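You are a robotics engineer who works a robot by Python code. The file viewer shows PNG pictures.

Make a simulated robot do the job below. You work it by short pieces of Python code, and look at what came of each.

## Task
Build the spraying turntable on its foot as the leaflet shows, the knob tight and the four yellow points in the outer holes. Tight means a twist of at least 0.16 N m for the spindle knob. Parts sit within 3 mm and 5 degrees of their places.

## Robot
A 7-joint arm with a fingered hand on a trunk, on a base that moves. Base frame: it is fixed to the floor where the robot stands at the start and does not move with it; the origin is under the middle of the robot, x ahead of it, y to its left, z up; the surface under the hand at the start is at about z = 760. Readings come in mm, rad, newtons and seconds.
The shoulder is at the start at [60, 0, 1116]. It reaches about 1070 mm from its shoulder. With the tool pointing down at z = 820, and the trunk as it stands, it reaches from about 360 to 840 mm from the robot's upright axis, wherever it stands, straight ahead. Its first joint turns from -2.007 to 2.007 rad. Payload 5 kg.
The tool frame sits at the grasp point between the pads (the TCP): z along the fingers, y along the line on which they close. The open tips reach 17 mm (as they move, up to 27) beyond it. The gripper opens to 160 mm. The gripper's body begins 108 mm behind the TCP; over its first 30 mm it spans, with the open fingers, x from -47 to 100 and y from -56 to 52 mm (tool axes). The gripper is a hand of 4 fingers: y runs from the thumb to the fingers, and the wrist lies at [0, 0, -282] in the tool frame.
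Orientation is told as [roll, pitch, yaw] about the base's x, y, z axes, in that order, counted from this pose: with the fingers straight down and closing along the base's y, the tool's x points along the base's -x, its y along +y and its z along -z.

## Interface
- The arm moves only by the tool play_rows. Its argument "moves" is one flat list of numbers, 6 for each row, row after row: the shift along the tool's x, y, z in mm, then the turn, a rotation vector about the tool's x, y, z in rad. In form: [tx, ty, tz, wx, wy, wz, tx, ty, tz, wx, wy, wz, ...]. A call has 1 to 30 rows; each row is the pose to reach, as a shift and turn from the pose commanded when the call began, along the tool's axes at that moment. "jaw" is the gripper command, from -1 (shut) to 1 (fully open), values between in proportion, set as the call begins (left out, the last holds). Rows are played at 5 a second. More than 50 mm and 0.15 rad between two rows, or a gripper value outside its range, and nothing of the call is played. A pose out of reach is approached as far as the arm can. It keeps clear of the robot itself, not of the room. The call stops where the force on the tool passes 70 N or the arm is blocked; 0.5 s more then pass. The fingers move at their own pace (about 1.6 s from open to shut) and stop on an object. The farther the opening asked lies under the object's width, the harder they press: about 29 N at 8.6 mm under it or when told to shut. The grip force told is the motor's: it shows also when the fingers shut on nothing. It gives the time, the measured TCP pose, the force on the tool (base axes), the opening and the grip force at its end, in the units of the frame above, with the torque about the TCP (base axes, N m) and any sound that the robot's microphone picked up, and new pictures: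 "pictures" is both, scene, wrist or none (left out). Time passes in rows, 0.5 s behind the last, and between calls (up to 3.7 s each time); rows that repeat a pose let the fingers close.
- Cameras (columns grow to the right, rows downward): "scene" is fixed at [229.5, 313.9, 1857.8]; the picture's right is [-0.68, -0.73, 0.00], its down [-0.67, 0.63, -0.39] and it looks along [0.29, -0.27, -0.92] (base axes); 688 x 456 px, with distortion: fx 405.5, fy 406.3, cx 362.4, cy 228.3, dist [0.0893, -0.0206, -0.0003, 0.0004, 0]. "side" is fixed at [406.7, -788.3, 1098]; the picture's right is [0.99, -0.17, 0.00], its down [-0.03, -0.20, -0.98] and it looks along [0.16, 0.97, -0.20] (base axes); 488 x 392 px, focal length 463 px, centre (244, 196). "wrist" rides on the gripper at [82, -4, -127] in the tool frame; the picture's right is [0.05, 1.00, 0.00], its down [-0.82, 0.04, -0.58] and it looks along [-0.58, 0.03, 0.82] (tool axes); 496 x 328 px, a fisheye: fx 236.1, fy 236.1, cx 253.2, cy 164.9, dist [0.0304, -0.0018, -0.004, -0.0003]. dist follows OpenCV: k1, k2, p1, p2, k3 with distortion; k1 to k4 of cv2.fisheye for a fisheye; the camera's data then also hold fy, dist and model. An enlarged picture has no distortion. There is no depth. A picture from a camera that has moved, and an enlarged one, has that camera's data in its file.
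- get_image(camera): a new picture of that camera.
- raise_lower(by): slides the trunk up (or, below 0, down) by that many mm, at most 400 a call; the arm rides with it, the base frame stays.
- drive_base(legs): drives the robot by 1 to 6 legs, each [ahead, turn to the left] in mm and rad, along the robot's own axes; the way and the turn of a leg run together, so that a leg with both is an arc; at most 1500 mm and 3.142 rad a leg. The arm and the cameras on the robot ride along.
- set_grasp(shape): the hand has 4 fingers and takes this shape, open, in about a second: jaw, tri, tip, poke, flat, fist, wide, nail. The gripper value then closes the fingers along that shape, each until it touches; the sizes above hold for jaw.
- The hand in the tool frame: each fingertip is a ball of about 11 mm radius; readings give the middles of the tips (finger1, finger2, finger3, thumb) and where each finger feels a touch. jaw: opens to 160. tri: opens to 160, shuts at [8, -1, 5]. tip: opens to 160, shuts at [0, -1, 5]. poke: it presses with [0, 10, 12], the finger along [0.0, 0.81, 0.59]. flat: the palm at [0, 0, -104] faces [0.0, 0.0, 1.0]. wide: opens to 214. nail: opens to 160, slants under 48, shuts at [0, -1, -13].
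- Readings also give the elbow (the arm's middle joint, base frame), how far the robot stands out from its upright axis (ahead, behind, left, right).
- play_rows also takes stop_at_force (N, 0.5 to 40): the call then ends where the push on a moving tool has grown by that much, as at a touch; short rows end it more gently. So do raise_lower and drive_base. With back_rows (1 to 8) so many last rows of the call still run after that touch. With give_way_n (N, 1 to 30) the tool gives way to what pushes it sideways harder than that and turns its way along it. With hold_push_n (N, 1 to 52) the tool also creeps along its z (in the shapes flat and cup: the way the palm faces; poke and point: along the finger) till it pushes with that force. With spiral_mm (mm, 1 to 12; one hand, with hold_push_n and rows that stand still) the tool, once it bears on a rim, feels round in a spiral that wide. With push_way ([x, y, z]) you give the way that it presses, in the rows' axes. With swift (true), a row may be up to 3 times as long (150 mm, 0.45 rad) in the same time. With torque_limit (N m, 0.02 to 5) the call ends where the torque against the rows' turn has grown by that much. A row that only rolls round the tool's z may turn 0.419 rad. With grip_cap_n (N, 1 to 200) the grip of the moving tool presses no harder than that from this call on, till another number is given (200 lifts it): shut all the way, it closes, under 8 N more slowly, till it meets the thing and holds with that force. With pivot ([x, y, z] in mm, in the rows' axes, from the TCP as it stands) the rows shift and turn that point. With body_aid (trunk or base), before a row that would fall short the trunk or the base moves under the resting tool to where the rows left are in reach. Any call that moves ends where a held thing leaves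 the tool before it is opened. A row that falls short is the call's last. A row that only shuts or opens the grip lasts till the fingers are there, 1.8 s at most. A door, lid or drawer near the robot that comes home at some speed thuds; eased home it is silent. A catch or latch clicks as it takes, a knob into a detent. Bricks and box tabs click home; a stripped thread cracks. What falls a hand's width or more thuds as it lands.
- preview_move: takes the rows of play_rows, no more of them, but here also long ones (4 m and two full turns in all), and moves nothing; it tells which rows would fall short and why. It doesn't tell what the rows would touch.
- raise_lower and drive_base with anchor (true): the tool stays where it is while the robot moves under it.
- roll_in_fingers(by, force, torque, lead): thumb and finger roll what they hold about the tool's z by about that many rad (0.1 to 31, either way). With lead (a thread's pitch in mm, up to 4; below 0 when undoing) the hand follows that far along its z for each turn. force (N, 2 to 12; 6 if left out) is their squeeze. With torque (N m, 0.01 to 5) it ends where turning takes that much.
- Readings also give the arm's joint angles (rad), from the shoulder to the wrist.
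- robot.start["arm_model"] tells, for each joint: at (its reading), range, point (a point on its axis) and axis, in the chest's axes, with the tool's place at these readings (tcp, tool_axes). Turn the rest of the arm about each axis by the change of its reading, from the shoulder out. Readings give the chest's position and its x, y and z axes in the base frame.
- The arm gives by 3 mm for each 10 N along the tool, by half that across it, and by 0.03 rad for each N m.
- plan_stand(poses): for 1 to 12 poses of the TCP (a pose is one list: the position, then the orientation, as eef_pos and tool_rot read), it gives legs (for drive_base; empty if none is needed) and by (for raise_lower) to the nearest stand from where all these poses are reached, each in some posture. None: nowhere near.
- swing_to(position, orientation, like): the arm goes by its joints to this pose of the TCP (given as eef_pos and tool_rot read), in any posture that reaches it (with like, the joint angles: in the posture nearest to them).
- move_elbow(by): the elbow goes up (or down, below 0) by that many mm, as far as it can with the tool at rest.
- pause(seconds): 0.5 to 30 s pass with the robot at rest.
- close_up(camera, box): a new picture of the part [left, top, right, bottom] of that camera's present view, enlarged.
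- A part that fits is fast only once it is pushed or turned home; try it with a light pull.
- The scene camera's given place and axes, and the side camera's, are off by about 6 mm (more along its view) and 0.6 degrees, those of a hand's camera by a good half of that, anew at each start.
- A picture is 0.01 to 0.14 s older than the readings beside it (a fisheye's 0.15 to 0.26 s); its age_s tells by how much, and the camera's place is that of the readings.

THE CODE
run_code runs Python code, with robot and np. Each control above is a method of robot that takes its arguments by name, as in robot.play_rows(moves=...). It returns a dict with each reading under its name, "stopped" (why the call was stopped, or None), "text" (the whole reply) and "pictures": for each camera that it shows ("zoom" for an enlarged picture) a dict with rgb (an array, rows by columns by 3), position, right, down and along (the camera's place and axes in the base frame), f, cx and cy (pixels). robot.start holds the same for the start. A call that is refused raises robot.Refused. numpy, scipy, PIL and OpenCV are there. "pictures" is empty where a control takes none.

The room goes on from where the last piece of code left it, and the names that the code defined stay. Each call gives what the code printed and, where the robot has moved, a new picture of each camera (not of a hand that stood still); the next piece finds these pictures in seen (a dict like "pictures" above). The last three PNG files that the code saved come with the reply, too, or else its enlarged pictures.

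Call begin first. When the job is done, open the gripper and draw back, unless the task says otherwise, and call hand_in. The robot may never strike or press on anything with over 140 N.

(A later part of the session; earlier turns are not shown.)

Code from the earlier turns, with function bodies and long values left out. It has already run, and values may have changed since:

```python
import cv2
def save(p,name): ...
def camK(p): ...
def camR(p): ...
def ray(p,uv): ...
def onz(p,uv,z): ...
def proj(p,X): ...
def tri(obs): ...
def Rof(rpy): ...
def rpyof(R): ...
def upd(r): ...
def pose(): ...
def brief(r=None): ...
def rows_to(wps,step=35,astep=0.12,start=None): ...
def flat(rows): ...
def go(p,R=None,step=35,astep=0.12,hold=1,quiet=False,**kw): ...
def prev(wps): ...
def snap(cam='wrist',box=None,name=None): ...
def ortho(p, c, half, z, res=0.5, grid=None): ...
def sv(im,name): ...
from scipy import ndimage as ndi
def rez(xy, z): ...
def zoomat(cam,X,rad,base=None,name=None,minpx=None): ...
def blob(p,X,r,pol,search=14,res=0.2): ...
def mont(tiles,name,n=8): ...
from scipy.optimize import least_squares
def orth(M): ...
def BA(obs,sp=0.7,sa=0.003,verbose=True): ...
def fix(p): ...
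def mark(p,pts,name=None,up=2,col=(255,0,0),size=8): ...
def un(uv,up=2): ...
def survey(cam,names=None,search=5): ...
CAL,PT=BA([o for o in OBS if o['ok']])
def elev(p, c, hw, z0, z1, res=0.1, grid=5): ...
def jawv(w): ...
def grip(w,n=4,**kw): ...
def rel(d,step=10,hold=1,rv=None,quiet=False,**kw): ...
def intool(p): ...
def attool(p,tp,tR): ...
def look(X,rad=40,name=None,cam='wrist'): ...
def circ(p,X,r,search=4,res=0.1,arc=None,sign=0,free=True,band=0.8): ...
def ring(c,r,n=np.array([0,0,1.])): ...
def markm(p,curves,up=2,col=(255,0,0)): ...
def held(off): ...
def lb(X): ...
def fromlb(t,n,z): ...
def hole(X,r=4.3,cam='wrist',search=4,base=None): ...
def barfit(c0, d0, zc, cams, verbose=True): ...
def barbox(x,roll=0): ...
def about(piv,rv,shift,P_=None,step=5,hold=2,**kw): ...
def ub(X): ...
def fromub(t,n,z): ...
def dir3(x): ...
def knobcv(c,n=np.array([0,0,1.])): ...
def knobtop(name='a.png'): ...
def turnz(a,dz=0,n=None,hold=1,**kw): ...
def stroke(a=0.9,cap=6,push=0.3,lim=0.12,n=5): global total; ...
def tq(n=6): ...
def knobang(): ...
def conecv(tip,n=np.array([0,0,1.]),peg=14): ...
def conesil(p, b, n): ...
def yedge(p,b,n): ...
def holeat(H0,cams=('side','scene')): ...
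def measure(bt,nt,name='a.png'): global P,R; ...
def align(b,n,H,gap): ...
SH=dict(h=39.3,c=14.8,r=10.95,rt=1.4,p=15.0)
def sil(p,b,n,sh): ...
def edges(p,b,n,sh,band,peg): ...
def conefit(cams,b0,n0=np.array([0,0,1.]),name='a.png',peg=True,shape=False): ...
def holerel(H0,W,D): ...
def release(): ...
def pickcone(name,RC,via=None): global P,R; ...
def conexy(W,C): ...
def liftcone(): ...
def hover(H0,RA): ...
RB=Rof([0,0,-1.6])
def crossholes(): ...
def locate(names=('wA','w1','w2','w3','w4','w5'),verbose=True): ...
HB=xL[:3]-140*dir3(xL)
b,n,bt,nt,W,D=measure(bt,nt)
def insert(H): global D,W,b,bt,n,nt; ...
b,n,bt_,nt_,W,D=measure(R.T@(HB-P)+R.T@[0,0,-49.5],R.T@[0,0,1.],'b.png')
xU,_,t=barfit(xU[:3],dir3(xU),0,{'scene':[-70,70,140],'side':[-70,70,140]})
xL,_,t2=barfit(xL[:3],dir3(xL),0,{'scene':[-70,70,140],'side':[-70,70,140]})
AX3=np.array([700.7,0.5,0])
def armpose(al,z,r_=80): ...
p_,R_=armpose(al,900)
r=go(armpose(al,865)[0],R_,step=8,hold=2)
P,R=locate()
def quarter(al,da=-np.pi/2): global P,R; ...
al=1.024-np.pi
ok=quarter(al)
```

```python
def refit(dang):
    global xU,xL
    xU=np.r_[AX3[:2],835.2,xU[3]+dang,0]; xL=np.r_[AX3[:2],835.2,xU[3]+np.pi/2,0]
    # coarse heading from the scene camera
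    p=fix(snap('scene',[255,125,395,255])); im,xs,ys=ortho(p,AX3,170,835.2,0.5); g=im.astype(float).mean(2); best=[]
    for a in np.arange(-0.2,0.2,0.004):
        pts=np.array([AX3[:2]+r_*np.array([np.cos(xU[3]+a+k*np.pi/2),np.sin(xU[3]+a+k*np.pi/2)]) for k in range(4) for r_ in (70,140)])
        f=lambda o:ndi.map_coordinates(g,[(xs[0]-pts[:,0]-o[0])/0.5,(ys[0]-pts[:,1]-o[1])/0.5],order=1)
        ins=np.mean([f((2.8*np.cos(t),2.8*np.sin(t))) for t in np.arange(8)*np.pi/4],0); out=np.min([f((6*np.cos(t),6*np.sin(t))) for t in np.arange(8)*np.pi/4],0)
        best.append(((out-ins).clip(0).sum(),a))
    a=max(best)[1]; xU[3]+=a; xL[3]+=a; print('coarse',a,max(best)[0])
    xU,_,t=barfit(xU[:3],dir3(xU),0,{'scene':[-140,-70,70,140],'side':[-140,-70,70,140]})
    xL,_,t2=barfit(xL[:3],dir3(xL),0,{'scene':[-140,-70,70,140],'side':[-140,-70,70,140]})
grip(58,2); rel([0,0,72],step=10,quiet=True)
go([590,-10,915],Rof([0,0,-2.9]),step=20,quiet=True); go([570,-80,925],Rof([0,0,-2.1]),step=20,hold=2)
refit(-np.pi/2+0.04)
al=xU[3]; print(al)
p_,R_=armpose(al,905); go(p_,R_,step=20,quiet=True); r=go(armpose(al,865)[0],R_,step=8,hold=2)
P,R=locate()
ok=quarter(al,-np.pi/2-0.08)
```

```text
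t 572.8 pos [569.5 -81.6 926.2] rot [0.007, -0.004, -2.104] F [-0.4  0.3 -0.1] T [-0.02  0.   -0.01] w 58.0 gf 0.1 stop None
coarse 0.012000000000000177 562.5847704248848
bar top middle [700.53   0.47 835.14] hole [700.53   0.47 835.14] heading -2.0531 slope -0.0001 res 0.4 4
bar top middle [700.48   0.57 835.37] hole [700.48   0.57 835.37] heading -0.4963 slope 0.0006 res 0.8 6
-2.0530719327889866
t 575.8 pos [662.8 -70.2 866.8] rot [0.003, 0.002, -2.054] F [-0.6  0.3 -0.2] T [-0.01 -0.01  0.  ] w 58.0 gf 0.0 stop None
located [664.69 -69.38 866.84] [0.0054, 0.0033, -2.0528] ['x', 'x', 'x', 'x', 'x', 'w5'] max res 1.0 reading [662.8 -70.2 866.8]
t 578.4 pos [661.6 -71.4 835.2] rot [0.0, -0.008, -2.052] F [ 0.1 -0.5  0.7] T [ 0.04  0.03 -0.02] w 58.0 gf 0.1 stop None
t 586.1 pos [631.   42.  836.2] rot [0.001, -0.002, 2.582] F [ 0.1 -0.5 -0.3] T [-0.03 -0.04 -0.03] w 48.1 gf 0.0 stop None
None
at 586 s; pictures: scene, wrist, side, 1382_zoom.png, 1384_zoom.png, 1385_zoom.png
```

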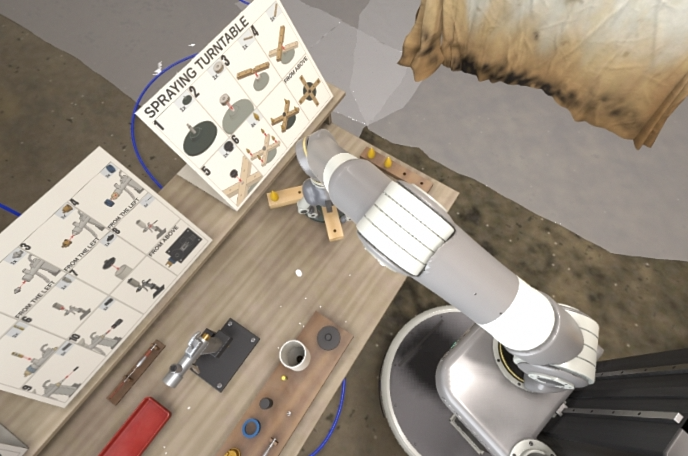

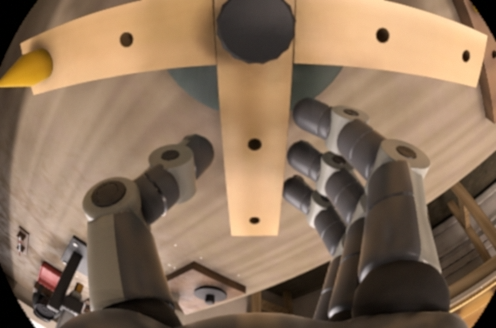

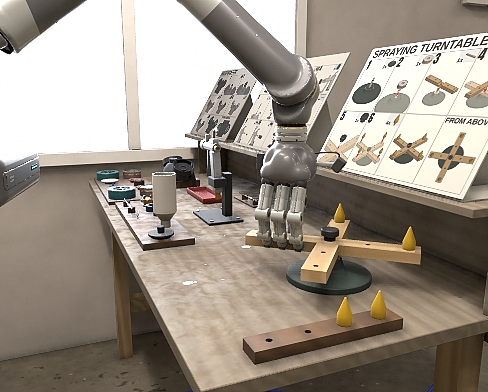

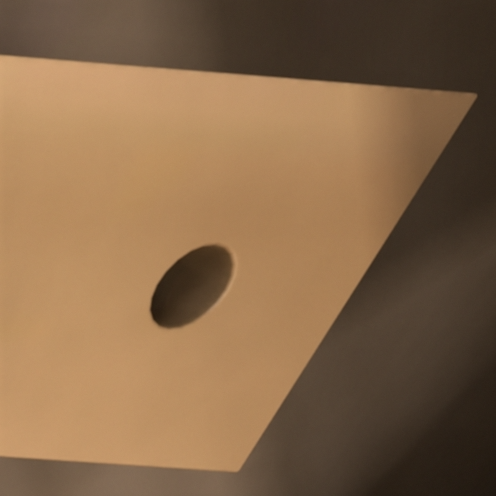

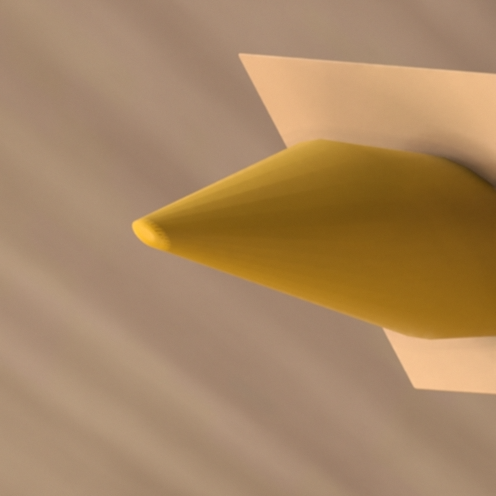

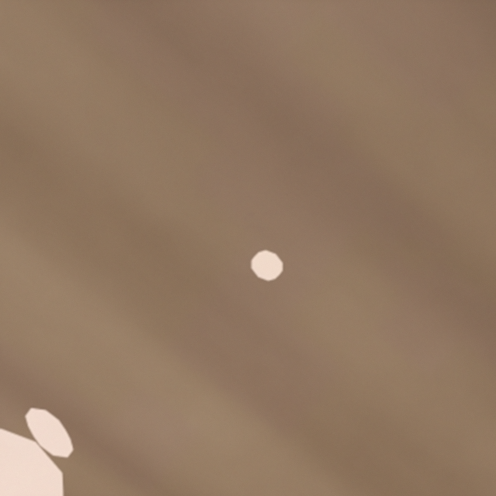

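```python
grip(58,2); rel([0,0,72],step=10,quiet=True)
go([560,-30,930],Rof([0,0,-3.2]),step=20,quiet=True); go([560,-150,930],Rof([0,0,-3.4]),step=25,hold=2)
upd(robot.set_grasp(shape='tip')); grip(42,2)
refit(-np.pi/2-0.03)
HA=xU[:3]+140*dir3(xU); HB=xL[:3]+140*dir3(xL); print(HA,HB)
RC2=Rof([0,0,-3.55])
def pickcone(name,RC,zg=797.6):
    global P,R
    C=PT[name].copy()
    p0=pose()[0]; go([p0[0],p0[1],max(905,p0[2])],quiet=True,hold=0,jaw=jawv(42))
    go([C[0],C[1],905],RC,quiet=True,step=25,astep=0.1)
    r=go([C[0],C[1],830],RC,step=6,hold=3,stop_at_force=4)
    assert not r['stopped']
    for zt in (804,zg):
        P,R=locate(verbose=False)
        zw=zoomat('wrist',C-[0,0,20],32,attool(snap('wrist'),P,R)); W=attool(zw,P,R)
        rel_=conexy(W,C); T=rel_-R@[-0.1,-0.5,0]; print('P',P,'cone',rel_)
        r=rel([T[0]-P[0],T[1]-P[1],zt-P[2]],step=3 if zt>800 else 1.2,hold=2,stop_at_force=3.5); print(r.get('touch'))
        if r['stopped']: break
    P,R=locate(verbose=False)
    zw=zoomat('wrist',C-[0,0,20],32,attool(snap('wrist'),P,R)); W=attool(zw,P,R); c=conexy(W,C); print('P',P,'cone in tool',R.T@(c-P))
    sv(markm(W,conecv(c,peg=0),1),'a.png'); return c
c=pickcone('C4',RC2)
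```

```text
t 592.6 pos [ 559.5 -150.1  929.7] rot [-0.001, -0.007, 2.882] F [-0.2  0.2 -0.1] T [0.   0.01 0.01] w 57.7 gf 0.1 stop None
coarse 0.012000000000000177 643.1852532632158
bar top middle [700.8    0.57 835.12] hole [700.8    0.57 835.12] heading 2.6336 slope -0.0004 res 0.9 6
bar top middle [700.75   0.64 835.35] hole [700.75   0.64 835.35] heading -2.0659 slope -0.0002 res 0.9 5
[578.48  68.68 835.06] [ 634.23 -122.55  835.33]
t 603.2 pos [ 709.4 -196.   830.5] rot [0.0, -0.001, 2.734] F [-0.3  0.1 -0.4] T [ 0.01 -0.02  0.02] w 42.6 gf 0.1 stop None
P [ 711.46 -196.39  831.4 ] cone [ 708.49 -196.16  819.44]
t 605.8 pos [ 705.9 -196.2  803.2] rot [0.0, -0.001, 2.734] F [-0.6 -0.1  0.3] T [ 0.   -0.03 -0.01] w 42.6 gf 0.1 stop None
None
P [ 706.93 -196.8   804.61] cone [ 708.4  -196.29  819.44]
t 607.6 pos [ 706.4 -195.8  796.9] rot [0.0, -0.001, 2.734] F [ 1.  -0.1 -0.6] T [0.01 0.02 0.  ] w 42.6 gf 0.1 stop None
None
P [ 708.14 -196.19  797.01] cone in tool [ -0.03   0.02 -22.43]
at 608 s; pictures: scene, wrist, side, a.png
```

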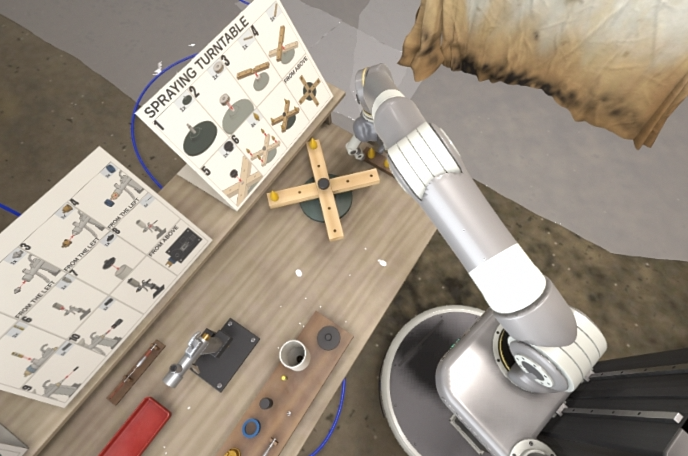

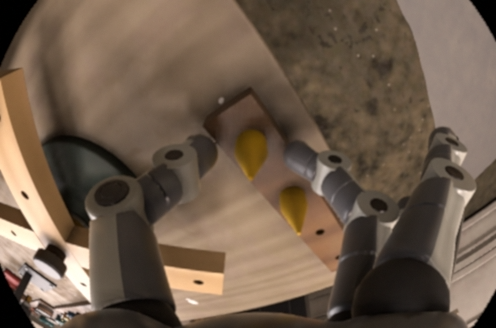

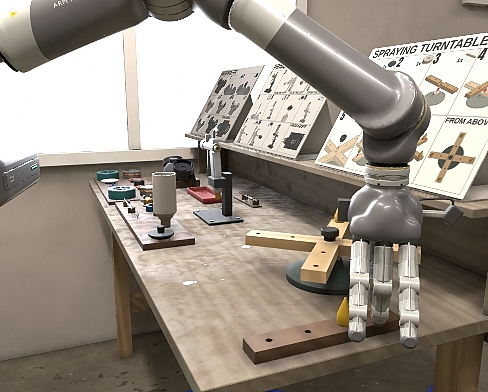

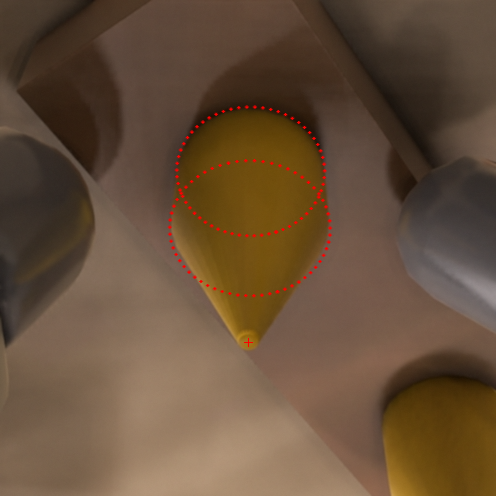

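```python
rel([0,0,0.3],hold=0,quiet=True)
liftcone()
go([570,-160,898],Rof([0,0,-3.0]),step=18,astep=0.1,hold=0,quiet=True)
go([530,-60,898],Rof([0,0,-1.9]),step=18,astep=0.1,hold=0,quiet=True)
RA=Rof([0,0,-1.3])
b,n,bt,nt,W,D=hover(HA,RA); print(bt,nt)
cw_,cs_=holerel(HA,W,D); print(HA)
```

```text
t 610.0 pos [ 706.6 -195.9  797.4] rot [0.0, -0.001, 2.734] F [-0.2 -0.4 -0.2] T [-0.01  0.    0.04] w 20.8 gf 7.8 stop None
[None, [0.7, 10.4, 4.4], None, [0.2, -12.0, 4.8]]
t 612.9 pos [ 707.8 -196.3  820.2] rot [0.0, -0.001, 2.734] F [ 0.   0.  -0.4] T [0.   0.01 0.01] w 20.7 gf 8.4 stop None
[None, [-0.2, 10.4, 5.0], None, [0.1, -10.8, 5.6]]
t 623.4 pos [580.8  69.  879.5] rot [0.004, 0.003, -1.299] F [-0.6  0.7  0.5] T [ 0.01 -0.02 -0.02] w 21.1 gf 8.2 stop None
[None, [0.3, 10.5, 5.2], None, [0.1, -10.8, 5.5]]
base [581.85  69.12 861.74] lean [-0.0556, -0.0069] peg end [582.68  69.23 846.76] inliers 0.92 256 
[-0.52  0.42 17.96] [ 0.01 -0.05 -1.  ]
hole wrist [578.46  68.77 835.06] (4.3, 90) side [578.54  68.38 835.06] (np.float64(4.27), 89)
[578.48  68.68 835.06]
at 623 s; pictures: scene, wrist, side, a.png
```

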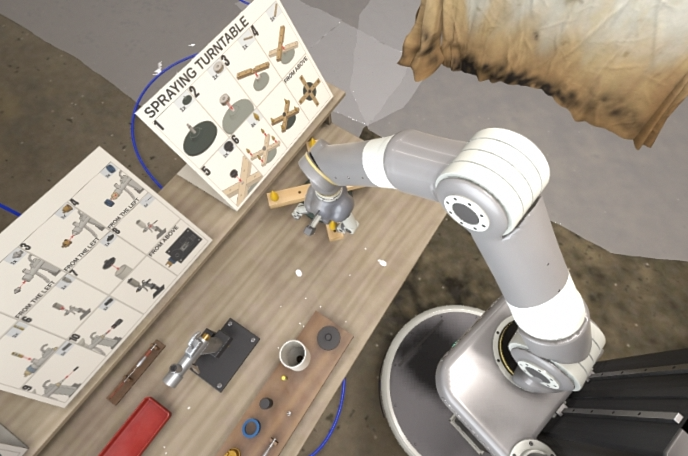

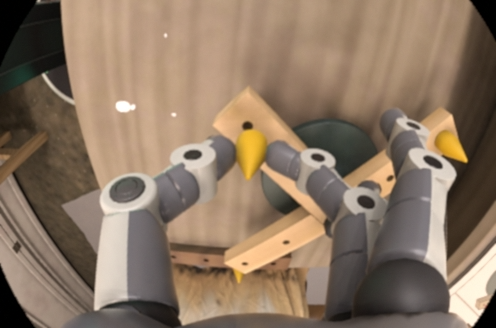

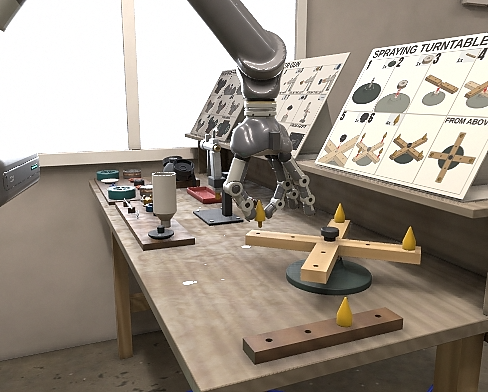

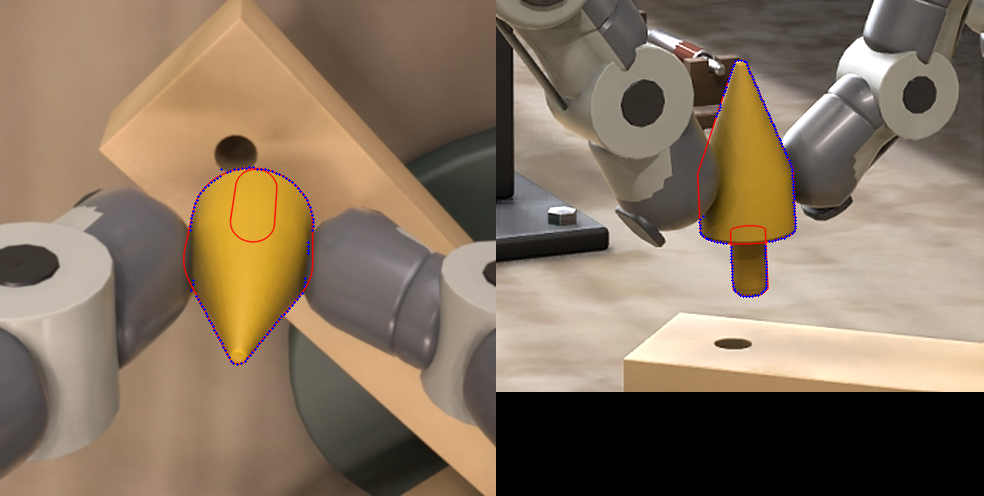

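```python
ok=insert(HA); print(ok)
```

```text
t 624.5 pos [578.   67.9 872. ] rot [-0.054, 0.006, -1.301] F [-0.3 -0.6 -0.6] T [ 0.01 -0.02  0.02] w 21.1 gf 8.5 stop None
base [578.69  68.23 853.64] lean [0.0027, 0.0044] peg end [578.65  68.17 838.64] inliers 0.84 262 
t 625.2 pos [576.8  69.  869.7] rot [-0.055, 0.006, -1.302] F [0.1 0.2 0.5] T [-0.02  0.01  0.02] w 21.1 gf 7.9 stop None
base [578.11  68.95 852.28] lean [0.0008, 0.004] peg end [578.09  68.89 837.28] inliers 0.87 255 
t 628.0 pos [578.4  69.1 863.3] rot [-0.055, 0.005, -1.302] F [ 0.6 -0.2  0.4] T [-0.02  0.03  0.01] w 19.4 gf 8.4 stop None
[0.28, -0.44, -0.32]
base [578.81  68.91 844.37] lean [0.0474, 0.0333] peg end [578.1   68.41 829.4 ] inliers 0.83 244 
[-0.78  0.12 18.58] [ 0.03  0.   -1.  ]
False
at 628 s; pictures: scene, wrist, side, a.png
```

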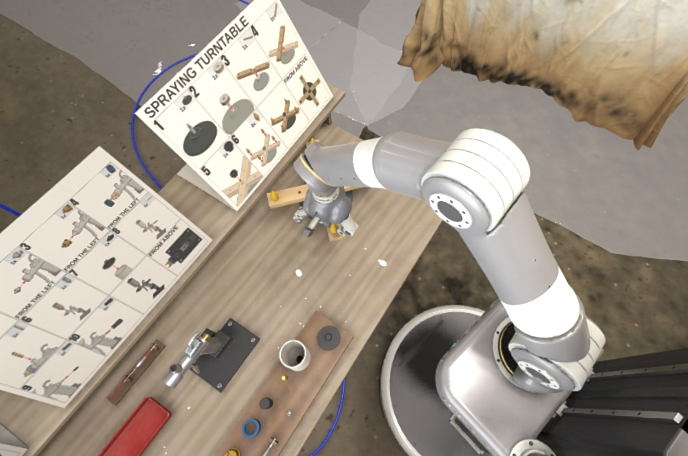

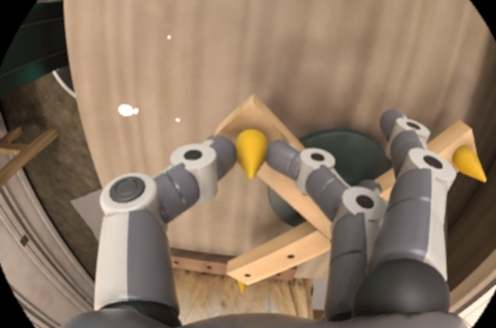

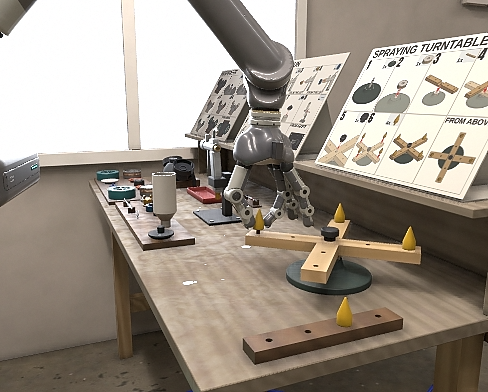

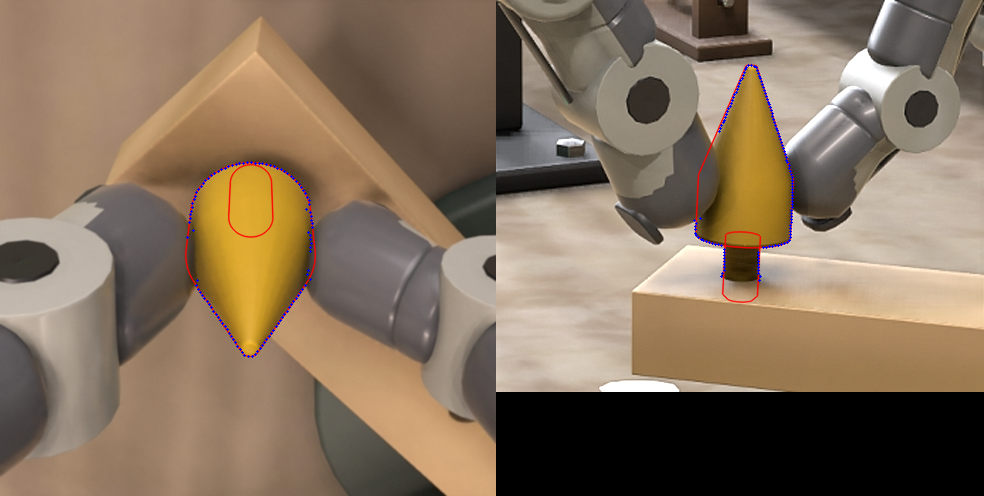

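```python
g=b+12*n; r=rel([HA[0]-g[0],HA[1]-g[1],0],hold=2)
b,n,bt,nt,W,D=measure(bt,nt)
r=rel([0,0,HA[2]-b[2]-0.3],step=0.7,stop_at_force=3,hold=2); print(r.get('mean force'),r.get('touch'))
b,n,bt,nt,W,D=measure(bt,R.T@[0,0,1.]); print(bt,nt)
```

```text
t 628.8 pos [577.7  67.9 863. ] rot [-0.054, 0.006, -1.302] F [ 0.3 -0.4  0.4] T [ 0.01 -0.03 -0.03] w 19.5 gf 7.6 stop None
base [577.99  67.8  844.01] lean [0.0409, 0.0381] peg end [577.38  67.23 829.04] inliers 0.83 242 
t 632.2 pos [577.1  67.7 854.5] rot [-0.054, 0.004, -1.302] F [-0.2  0.  -1. ] T [-0.04  0.01 -0.01] w 20.0 gf 7.8 stop None
[0.64, -0.8, -0.09] [None, [0.4, 10.7, 6.0], None, [0.0, -10.9, 5.5]]
base [577.76  67.67 835.26] lean [0.0234, 0.0543] peg end [577.41  66.86 820.29] inliers 0.78 226 
[-1.43  0.2  18.51] [ 0.05 -0.02 -1.  ]
at 632 s; pictures: scene, wrist, side, a.png
```

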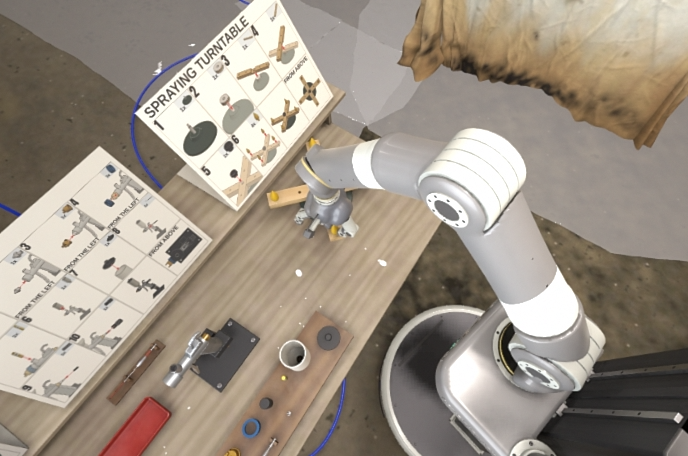

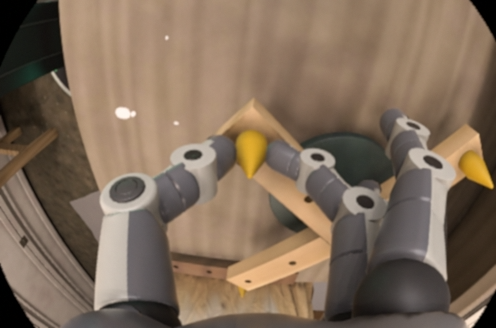

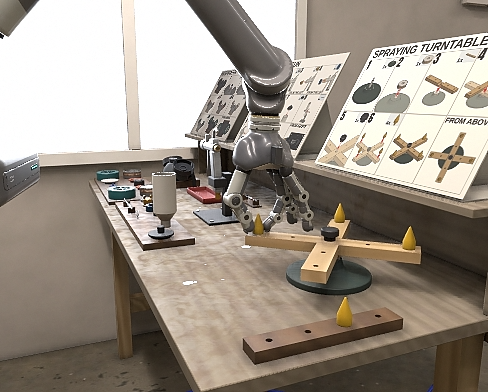

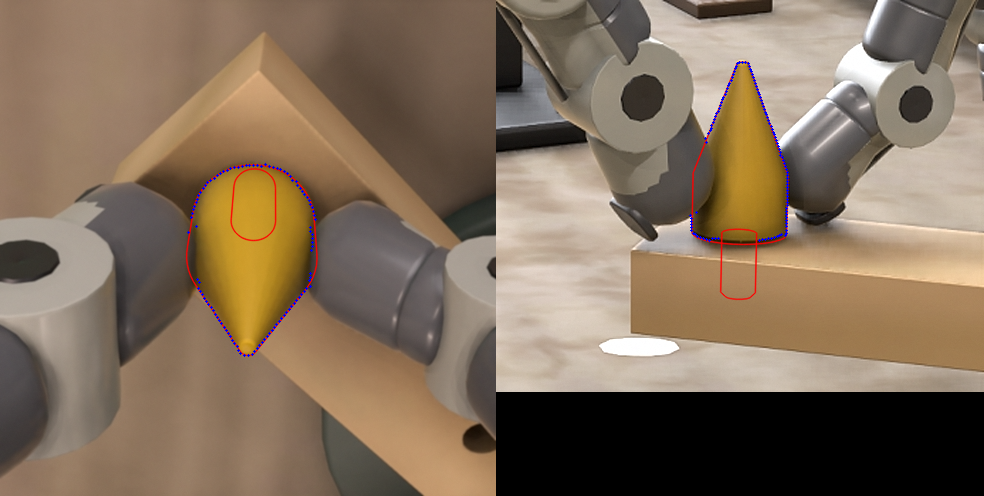

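```python
b3=b.copy(); release()
refit(0)
P,R=locate(verbose=False)
b,n,bt_,nt_,W,D=measure(R.T@(b3-P),R.T@[0,0,1.],'b.png')
```

```text
t 634.2 pos [577.6  67.5 854.9] rot [-0.054, 0.008, -1.302] F [-0.1 -1.3  0.4] T [-0.01 -0.01 -0.02] w 36.8 gf 0.0 stop None
None
t 636.4 pos [577.8  67.7 903.6] rot [-0.055, 0.006, -1.303] F [-0.8 -0.2 -0.1] T [-0.01  0.    0.02] w 36.8 gf 0.2 stop None
coarse 0.01600000000000018 175.8324052156603
bar top middle [700.55   0.64 835.1 ] hole [700.55   0.64 835.1 ] heading 2.6315 slope -0.0044 res 0.0 2
bar top middle [700.7    0.53 835.35] hole [700.7    0.53 835.35] heading -2.0667 slope -0.0 res 0.3 4
base [577.82  67.7  835.01] lean [-0.0014, 0.0049] peg end [577.84  67.63 820.01] inliers 0.82 261
at 636 s; pictures: scene, wrist, side, b.png
```

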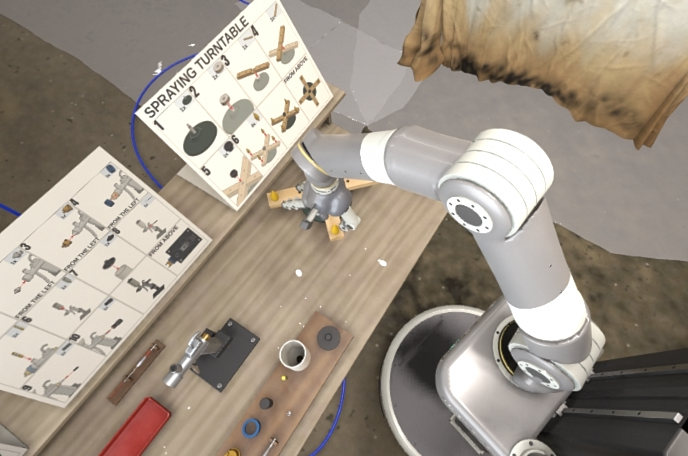

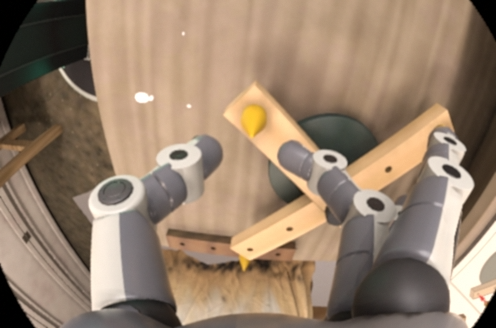

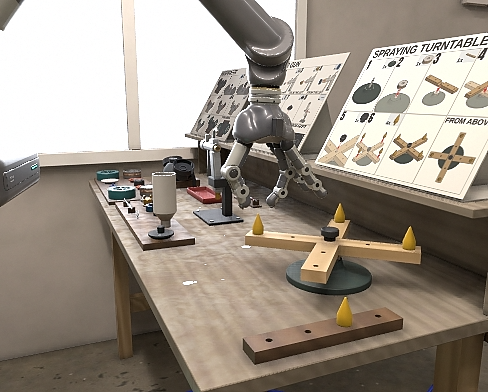

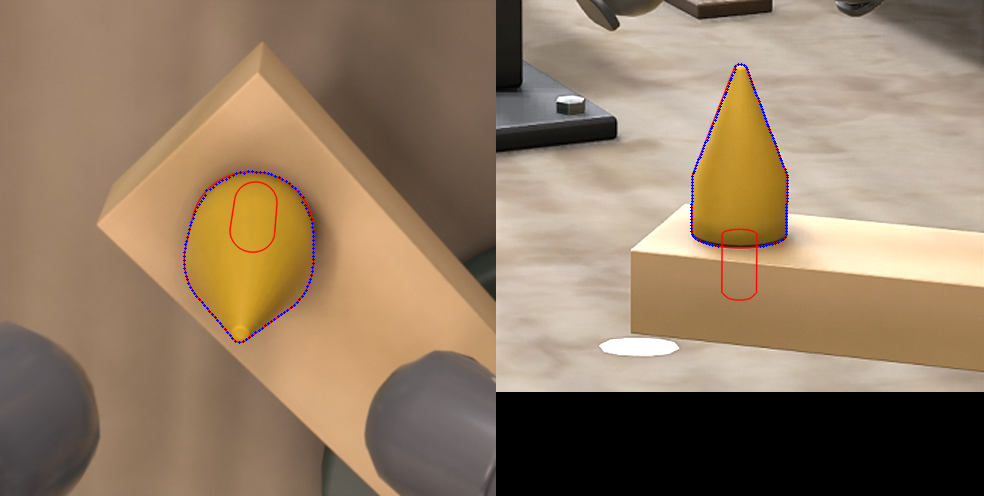

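```python
go([540,-20,925],Rof([0,0,-1.9]),step=25,quiet=True,hold=0); go([560,-160,925],Rof([0,0,-3.1]),step=25,hold=2)
refit(0); HB=xL[:3]+140*dir3(xL); print(HB)
c=pickcone('C3',Rof([0,0,-3.7]),zg=797.6)
```

```text
t 640.4 pos [ 559.3 -159.8  924.3] rot [0.004, -0.002, -3.097] F [0.  0.3 0. ] T [ 0.01 -0.01  0.01] w 36.8 gf 0.0 stop None
coarse 0.01600000000000018 587.282386679816
bar top middle [700.7    0.6  835.14] hole [700.7    0.6  835.14] heading 2.6436 slope -0.0006 res 0.7 4
bar top middle [700.73   0.64 835.36] hole [700.73   0.64 835.36] heading -2.066 slope -0.0002 res 0.9 5
[ 634.21 -122.54  835.34]
t 646.8 pos [ 648.7 -208.6  832.4] rot [0.007, 0.002, 2.581] F [-0.1 -1.1  0.5] T [0.04 0.02 0.02] w 42.9 gf 0.0 stop None
P [ 650.74 -209.16  831.67] cone [ 650.15 -210.14  819.46]
t 649.4 pos [ 649.6 -210.2  802.9] rot [0.007, 0.002, 2.581] F [-0.1  0.6 -0.3] T [ 0.   -0.02  0.  ] w 42.9 gf 0.1 stop None
None
P [ 651.04 -210.45  803.59] cone [ 650.24 -209.54  819.46]
t 651.1 pos [ 648.5 -209.1  797. ] rot [0.007, 0.002, 2.581] F [-0.1 -0.3 -0.7] T [ 0.03 -0.02  0.02] w 42.9 gf 0.0 stop None
None
P [ 649.86 -209.98  797.81] cone in tool [  0.25  -0.11 -21.66]
at 651 s; pictures: scene, wrist, side, a.png
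```

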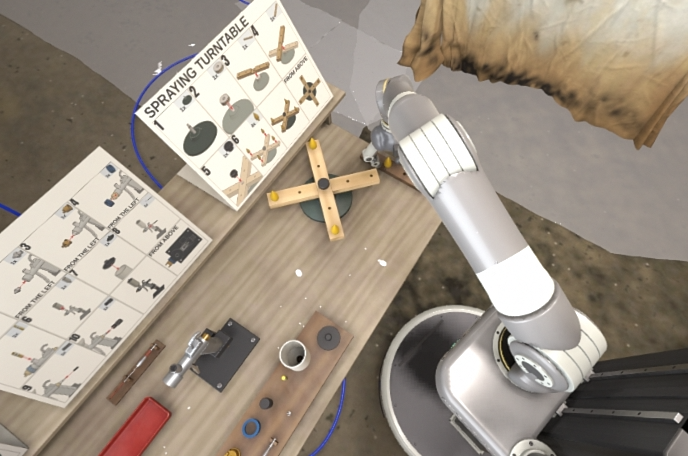

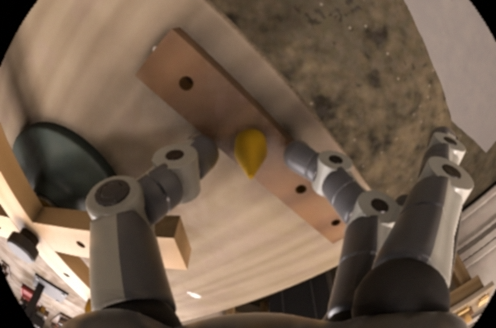

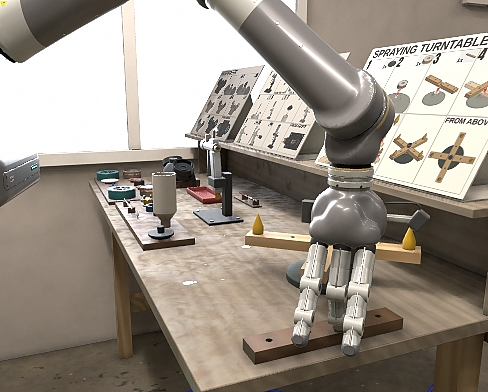

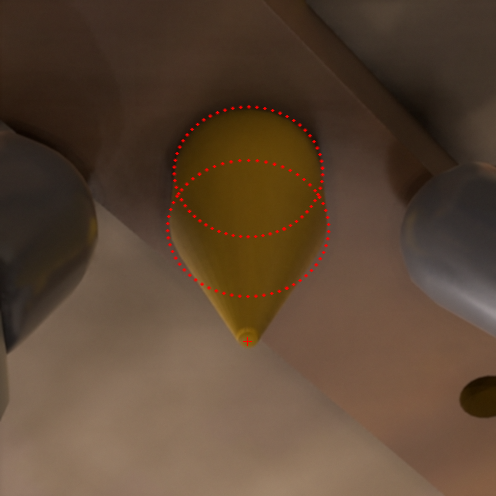

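```python
rel([0,0,-0.4],hold=0,quiet=True)
liftcone()
go([600,-170,898],Rof([0,0,-2.6]),step=18,astep=0.1,hold=0,quiet=True)
b,n,bt,nt,W,D=hover(HB,RB); print(bt,nt)
cw_,cs_=holerel(HB,W,D); print(HB)
```

```text
t 653.5 pos [ 648.5 -209.1  797. ] rot [0.007, 0.002, 2.581] F [ 0.1  0.4 -0.3] T [0.02 0.02 0.  ] w 19.6 gf 8.1 stop None
[None, [0.5, 11.4, 5.2], None, [1.6, -10.4, 4.5]]
t 656.3 pos [ 648.9 -210.9  821.4] rot [0.007, 0.002, 2.581] F [-0.3  0.4 -0.4] T [ 0.   -0.01 -0.02] w 19.6 gf 8.0 stop None
[None, [1.1, 11.1, 5.5], None, [0.5, -11.1, 5.3]]
t 664.8 pos [ 633.7 -122.4  879. ] rot [0.0, -0.002, -1.598] F [-0.6  0.5 -0.3] T [-0.02 -0.02  0.  ] w 19.6 gf 7.7 stop None
[None, [1.3, 11.0, 5.5], None, [0.9, -11.9, 6.3]]
base [ 634.49 -121.54  860.79] lean [0.0006, 0.0055] peg end [ 634.48 -121.62  845.79] inliers 0.45 278 
[ 0.05 -0.46 19.14] [ 0.01  0.   -1.  ]
hole wrist [ 634.2  -122.49  835.34] (4.3, 90) side [ 634.09 -122.59  835.34] (np.float64(4.25), 95)
[ 634.21 -122.54  835.34]
at 665 s; pictures: scene, wrist, side, a.png
```

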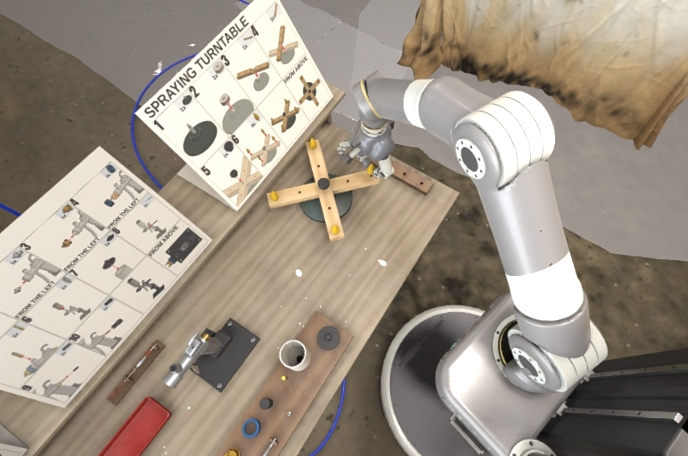

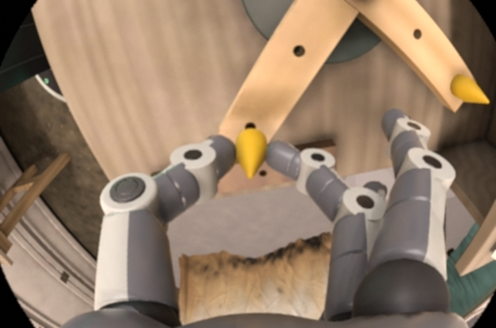

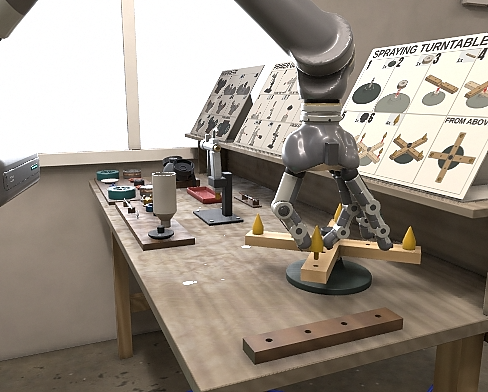

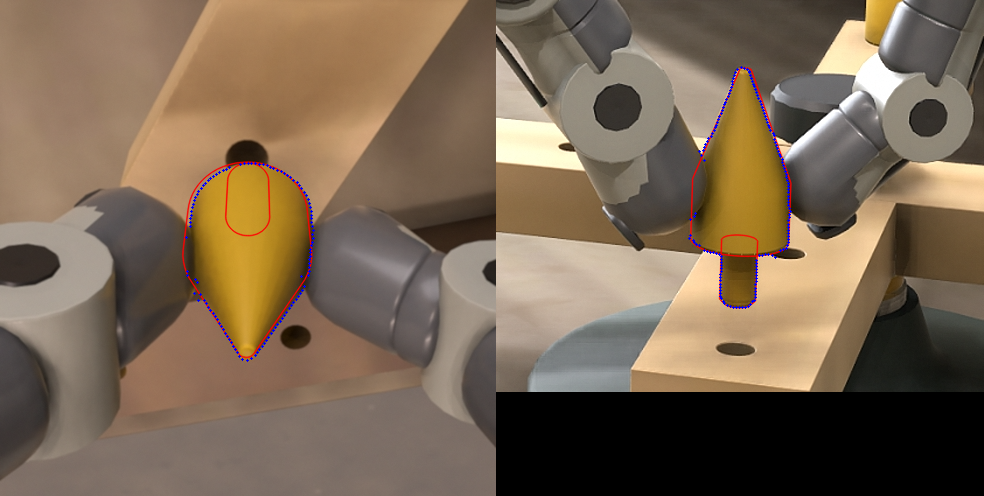

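```python
P,R=locate()
b,n,bt,nt,W,D=measure(bt,nt); print(bt,nt)
```

```text
located [ 634.91 -121.62  879.92] [0.002, 0.0009, -1.5981] ['x', 'x'] max res 1.9 reading [ 633.7 -122.4  879. ]
base [ 634.51 -121.06  860.62] lean [-0.0122, 0.0102] peg end [ 634.69 -121.22  845.62] inliers 0.54 277 
[ 0.53 -0.45 19.31] [ 0.01 -0.01 -1.  ]
at 665 s; pictures: a.png
```

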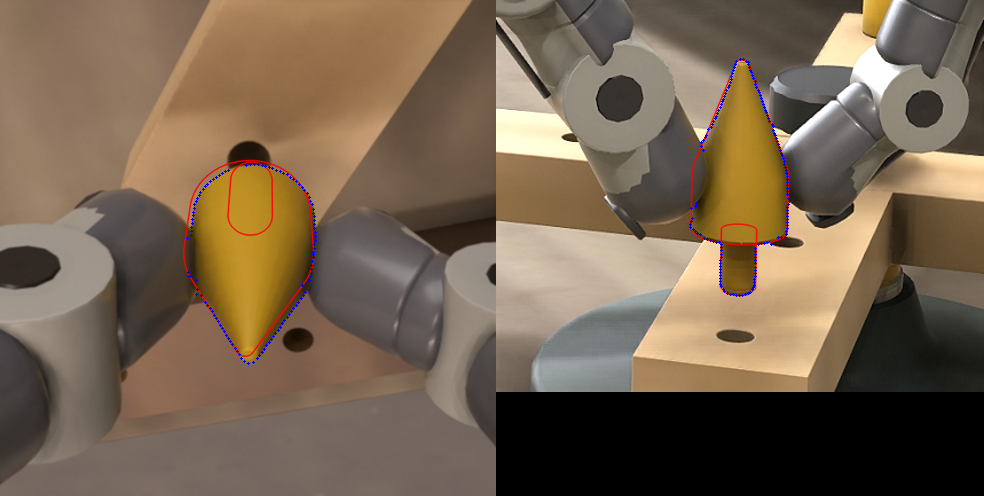

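```python
_conefit=conefit
def conefit(cams,b0,n0=np.array([0,0,1.]),name='a.png',peg=True):
    W,D=cams; u=np.cross(b0-W['position'],b0-D['position']); u/=np.linalg.norm(u); u*=np.sign(u[0])
    def un_(x):
        n=np.array([x[3],x[4],1.]); W2=dict(W); W2['position']=W['position']+u*x[5]; return x[:3],n/np.linalg.norm(n),[W2,D]
    x=np.r_[b0,n0[0]/n0[2],n0[1]/n0[2],0]
    for band,fs in ((2.5,1.0),(1.6,0.4),(1.2,0.2),(0.7,0.1)):
        b,n,cs=un_(x); E=[edges(p,b,n,SH,band,peg and p['cam']=='side') for p in cs]
        def res(x):
            b,n,cs=un_(x); out=[]
            for p,(e,s) in zip(cs,E):
                hs=sil(p,b,n,SH); out+=[cv2.pointPolygonTest(hs[k],(float(v[0]),float(v[1])),True)*s for v,k in e]
            return np.array(out)
        def jac(x):
            f0=res(x); st_=[.03,.03,.03,.001,.001,.03]; return np.array([(res(x+np.eye(6)[i]*st_[i])-f0)/st_[i] for i in range(6)]).T
        x=least_squares(res,x,jac=jac,loss='cauchy',f_scale=fs,x_scale=[1,1,1,.03,.03,1],max_nfev=25).x
    b,n,cs=un_(x); r_=res(x); ims=[]
    for p,(e,s) in zip(cs,E):
        im=p['rgb'].astype(np.uint8).copy()
        for h in sil(p,b,n,SH): cv2.polylines(im,[np.round(h*8).astype(np.int32)],True,(255,0,0),1,cv2.LINE_AA,3)
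        for v,k in e: cv2.circle(im,(int(round(v[0])),int(round(v[1]))),1,(0,0,255),-1)
        ims.append(np.pad(im,((0,496-im.shape[0]),(0,0),(0,0))))
    if name: sv(np.hstack(ims),name)
    print('base',b,'lean',np.round(n[:2],4).tolist(),'peg end',b-15*n,'inliers',round((np.abs(r_)<0.2).mean(),2),len(r_),'cam offset',round(x[5],2))
    return b,n
b,n,bt,nt,W,D=measure(bt,nt); print(bt,nt)
```

```text
base [ 634.29 -121.56  860.83] lean [-0.013, 0.0043] peg end [ 634.48 -121.62  845.84] inliers 0.8 264 cam offset -0.92
[ 0.02 -0.65 19.09] [ 0.   -0.01 -1.  ]
at 665 s; pictures: a.png
```

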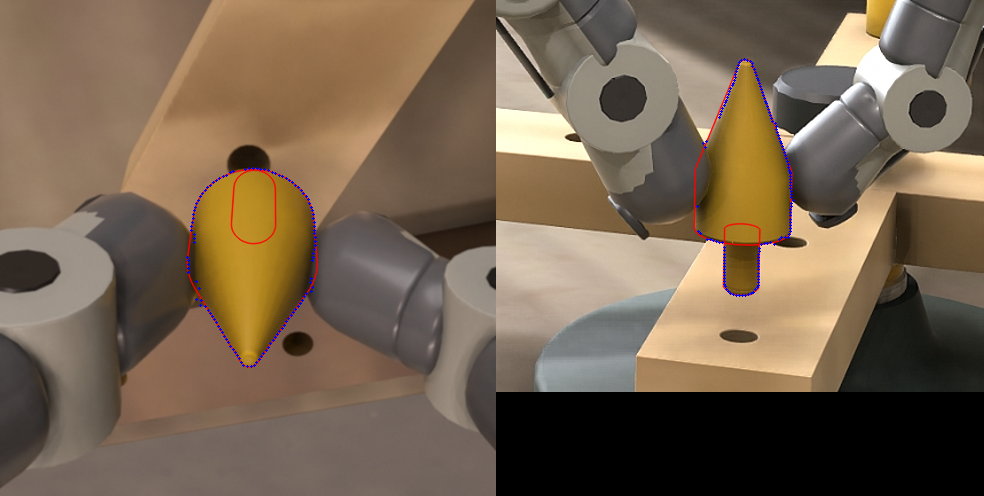

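```python
a=np.arctan2(R[1,0],R[0,0])
print('hole in W',circ(W,HB,4.3,search=2,arc=(a-1.15,a+1.15),free=False,sign=1)[::2],'in D',circ(D,HB,4.3,search=2,sign=1)[::2])
tipX=b+n*39.9
zw=attool(zoomat('wrist',b+n*15,24,attool(snap('wrist'),P,R)),P,R); zs=fix(look(b-n*12,22,cam='side')); zc=fix(look(b,30,cam='scene'))
cv=[np.array([tipX]),ring(b,10.9,n),ring(b-14*n,4,n),ring(HB,4.3)]
sv(markm(zw,cv),'a.png'); sv(markm(zs,cv),'b.png'); sv(markm(zc,cv,1),'c.png')
```

```text
hole in W (array([ 634.17, -122.55,  835.34]), (4.3, 90)) in D (array([ 634.1 , -122.45,  835.34]), (np.float64(4.25), 87))
at 665 s; pictures: a.png, b.png, c.png
```

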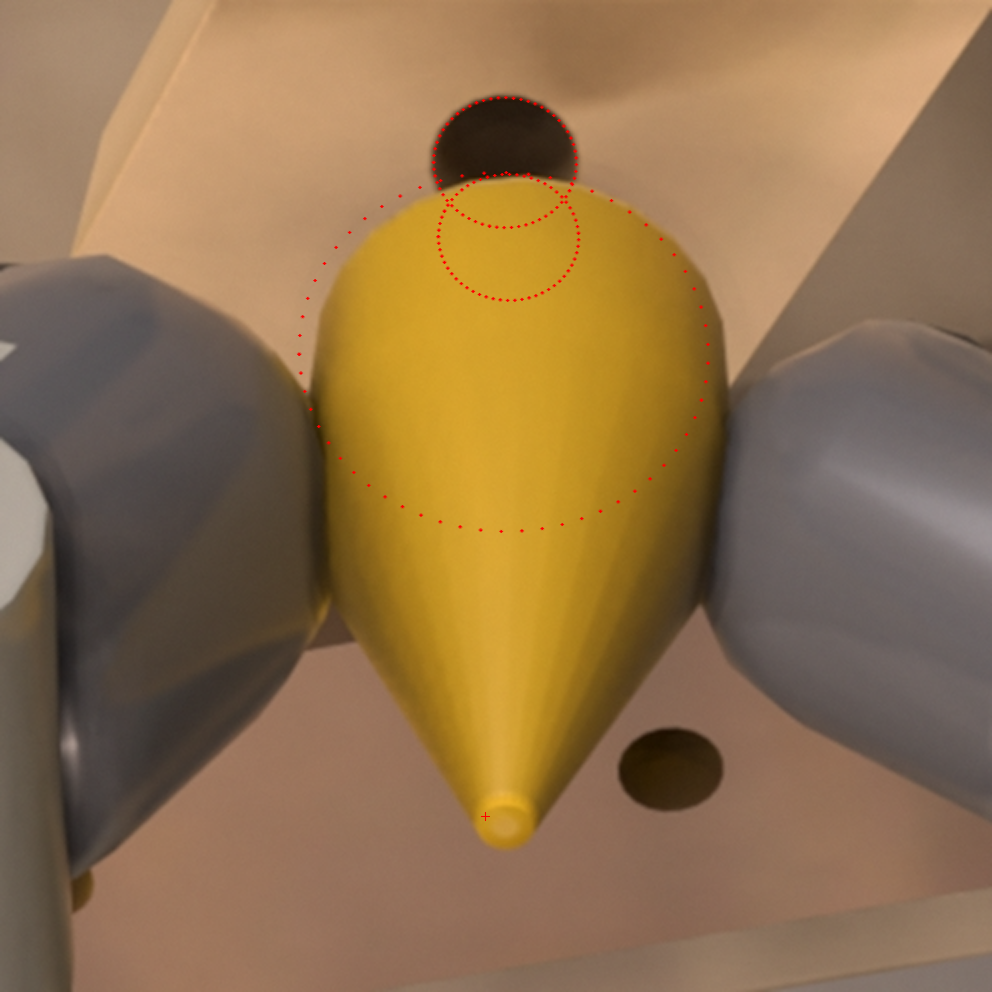

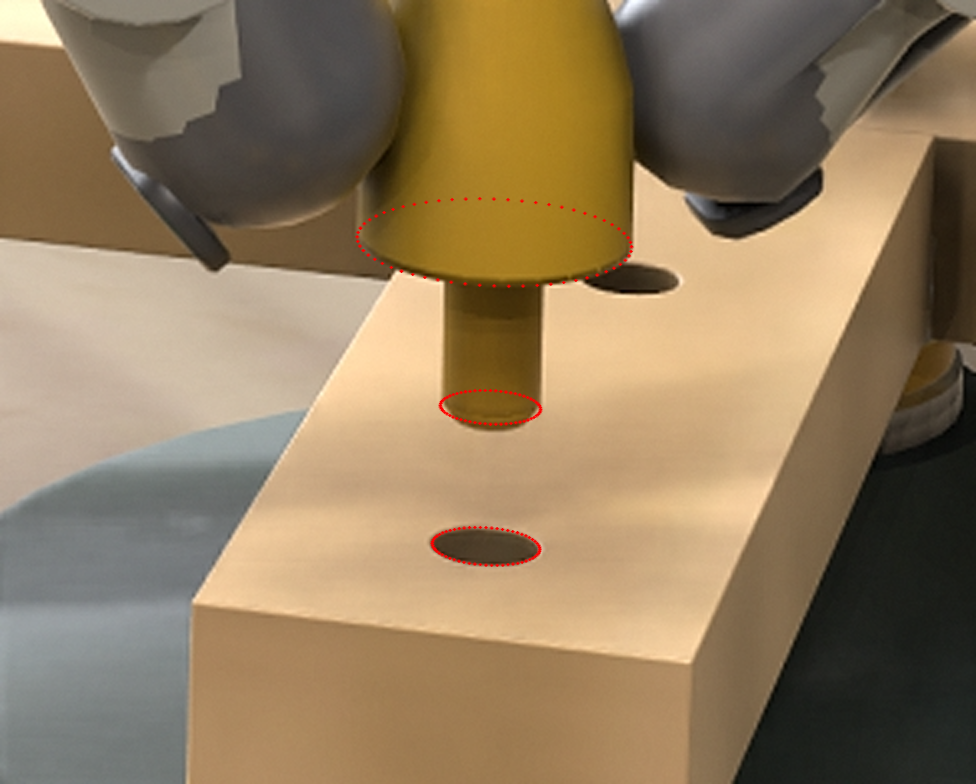

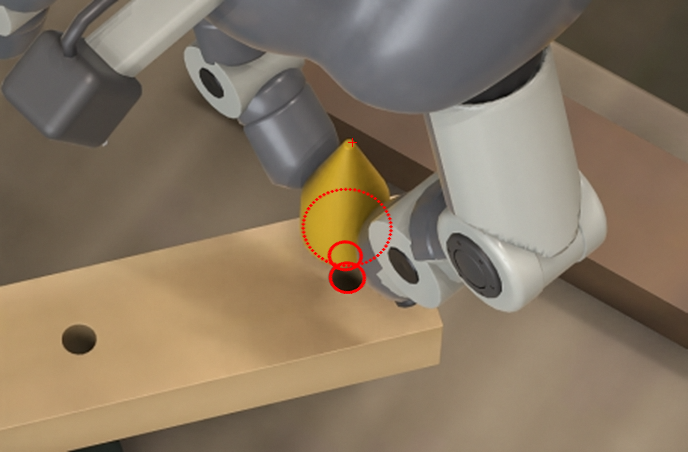

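```python
r=upd(robot.pause(seconds=1.5)); brief()
b,n,bt,nt,W,D=measure(bt,nt); print(bt,nt)
```

```text
t 666.3 pos [ 633.8 -122.4  879.2] rot [0.0, -0.002, -1.598] F [-0.2  0.8 -0.7] T [ 0.    0.03 -0.01] w 19.6 gf 7.5 stop None
base [ 634.6  -121.07  860.9 ] lean [-0.0128, 0.0075] peg end [ 634.79 -121.18  845.9 ] inliers 0.8 269 cam offset -0.1
[-0.09  0.11 18.77] [ 0.01 -0.01 -1.  ]
at 666 s; pictures: scene, wrist, side, a.png
```

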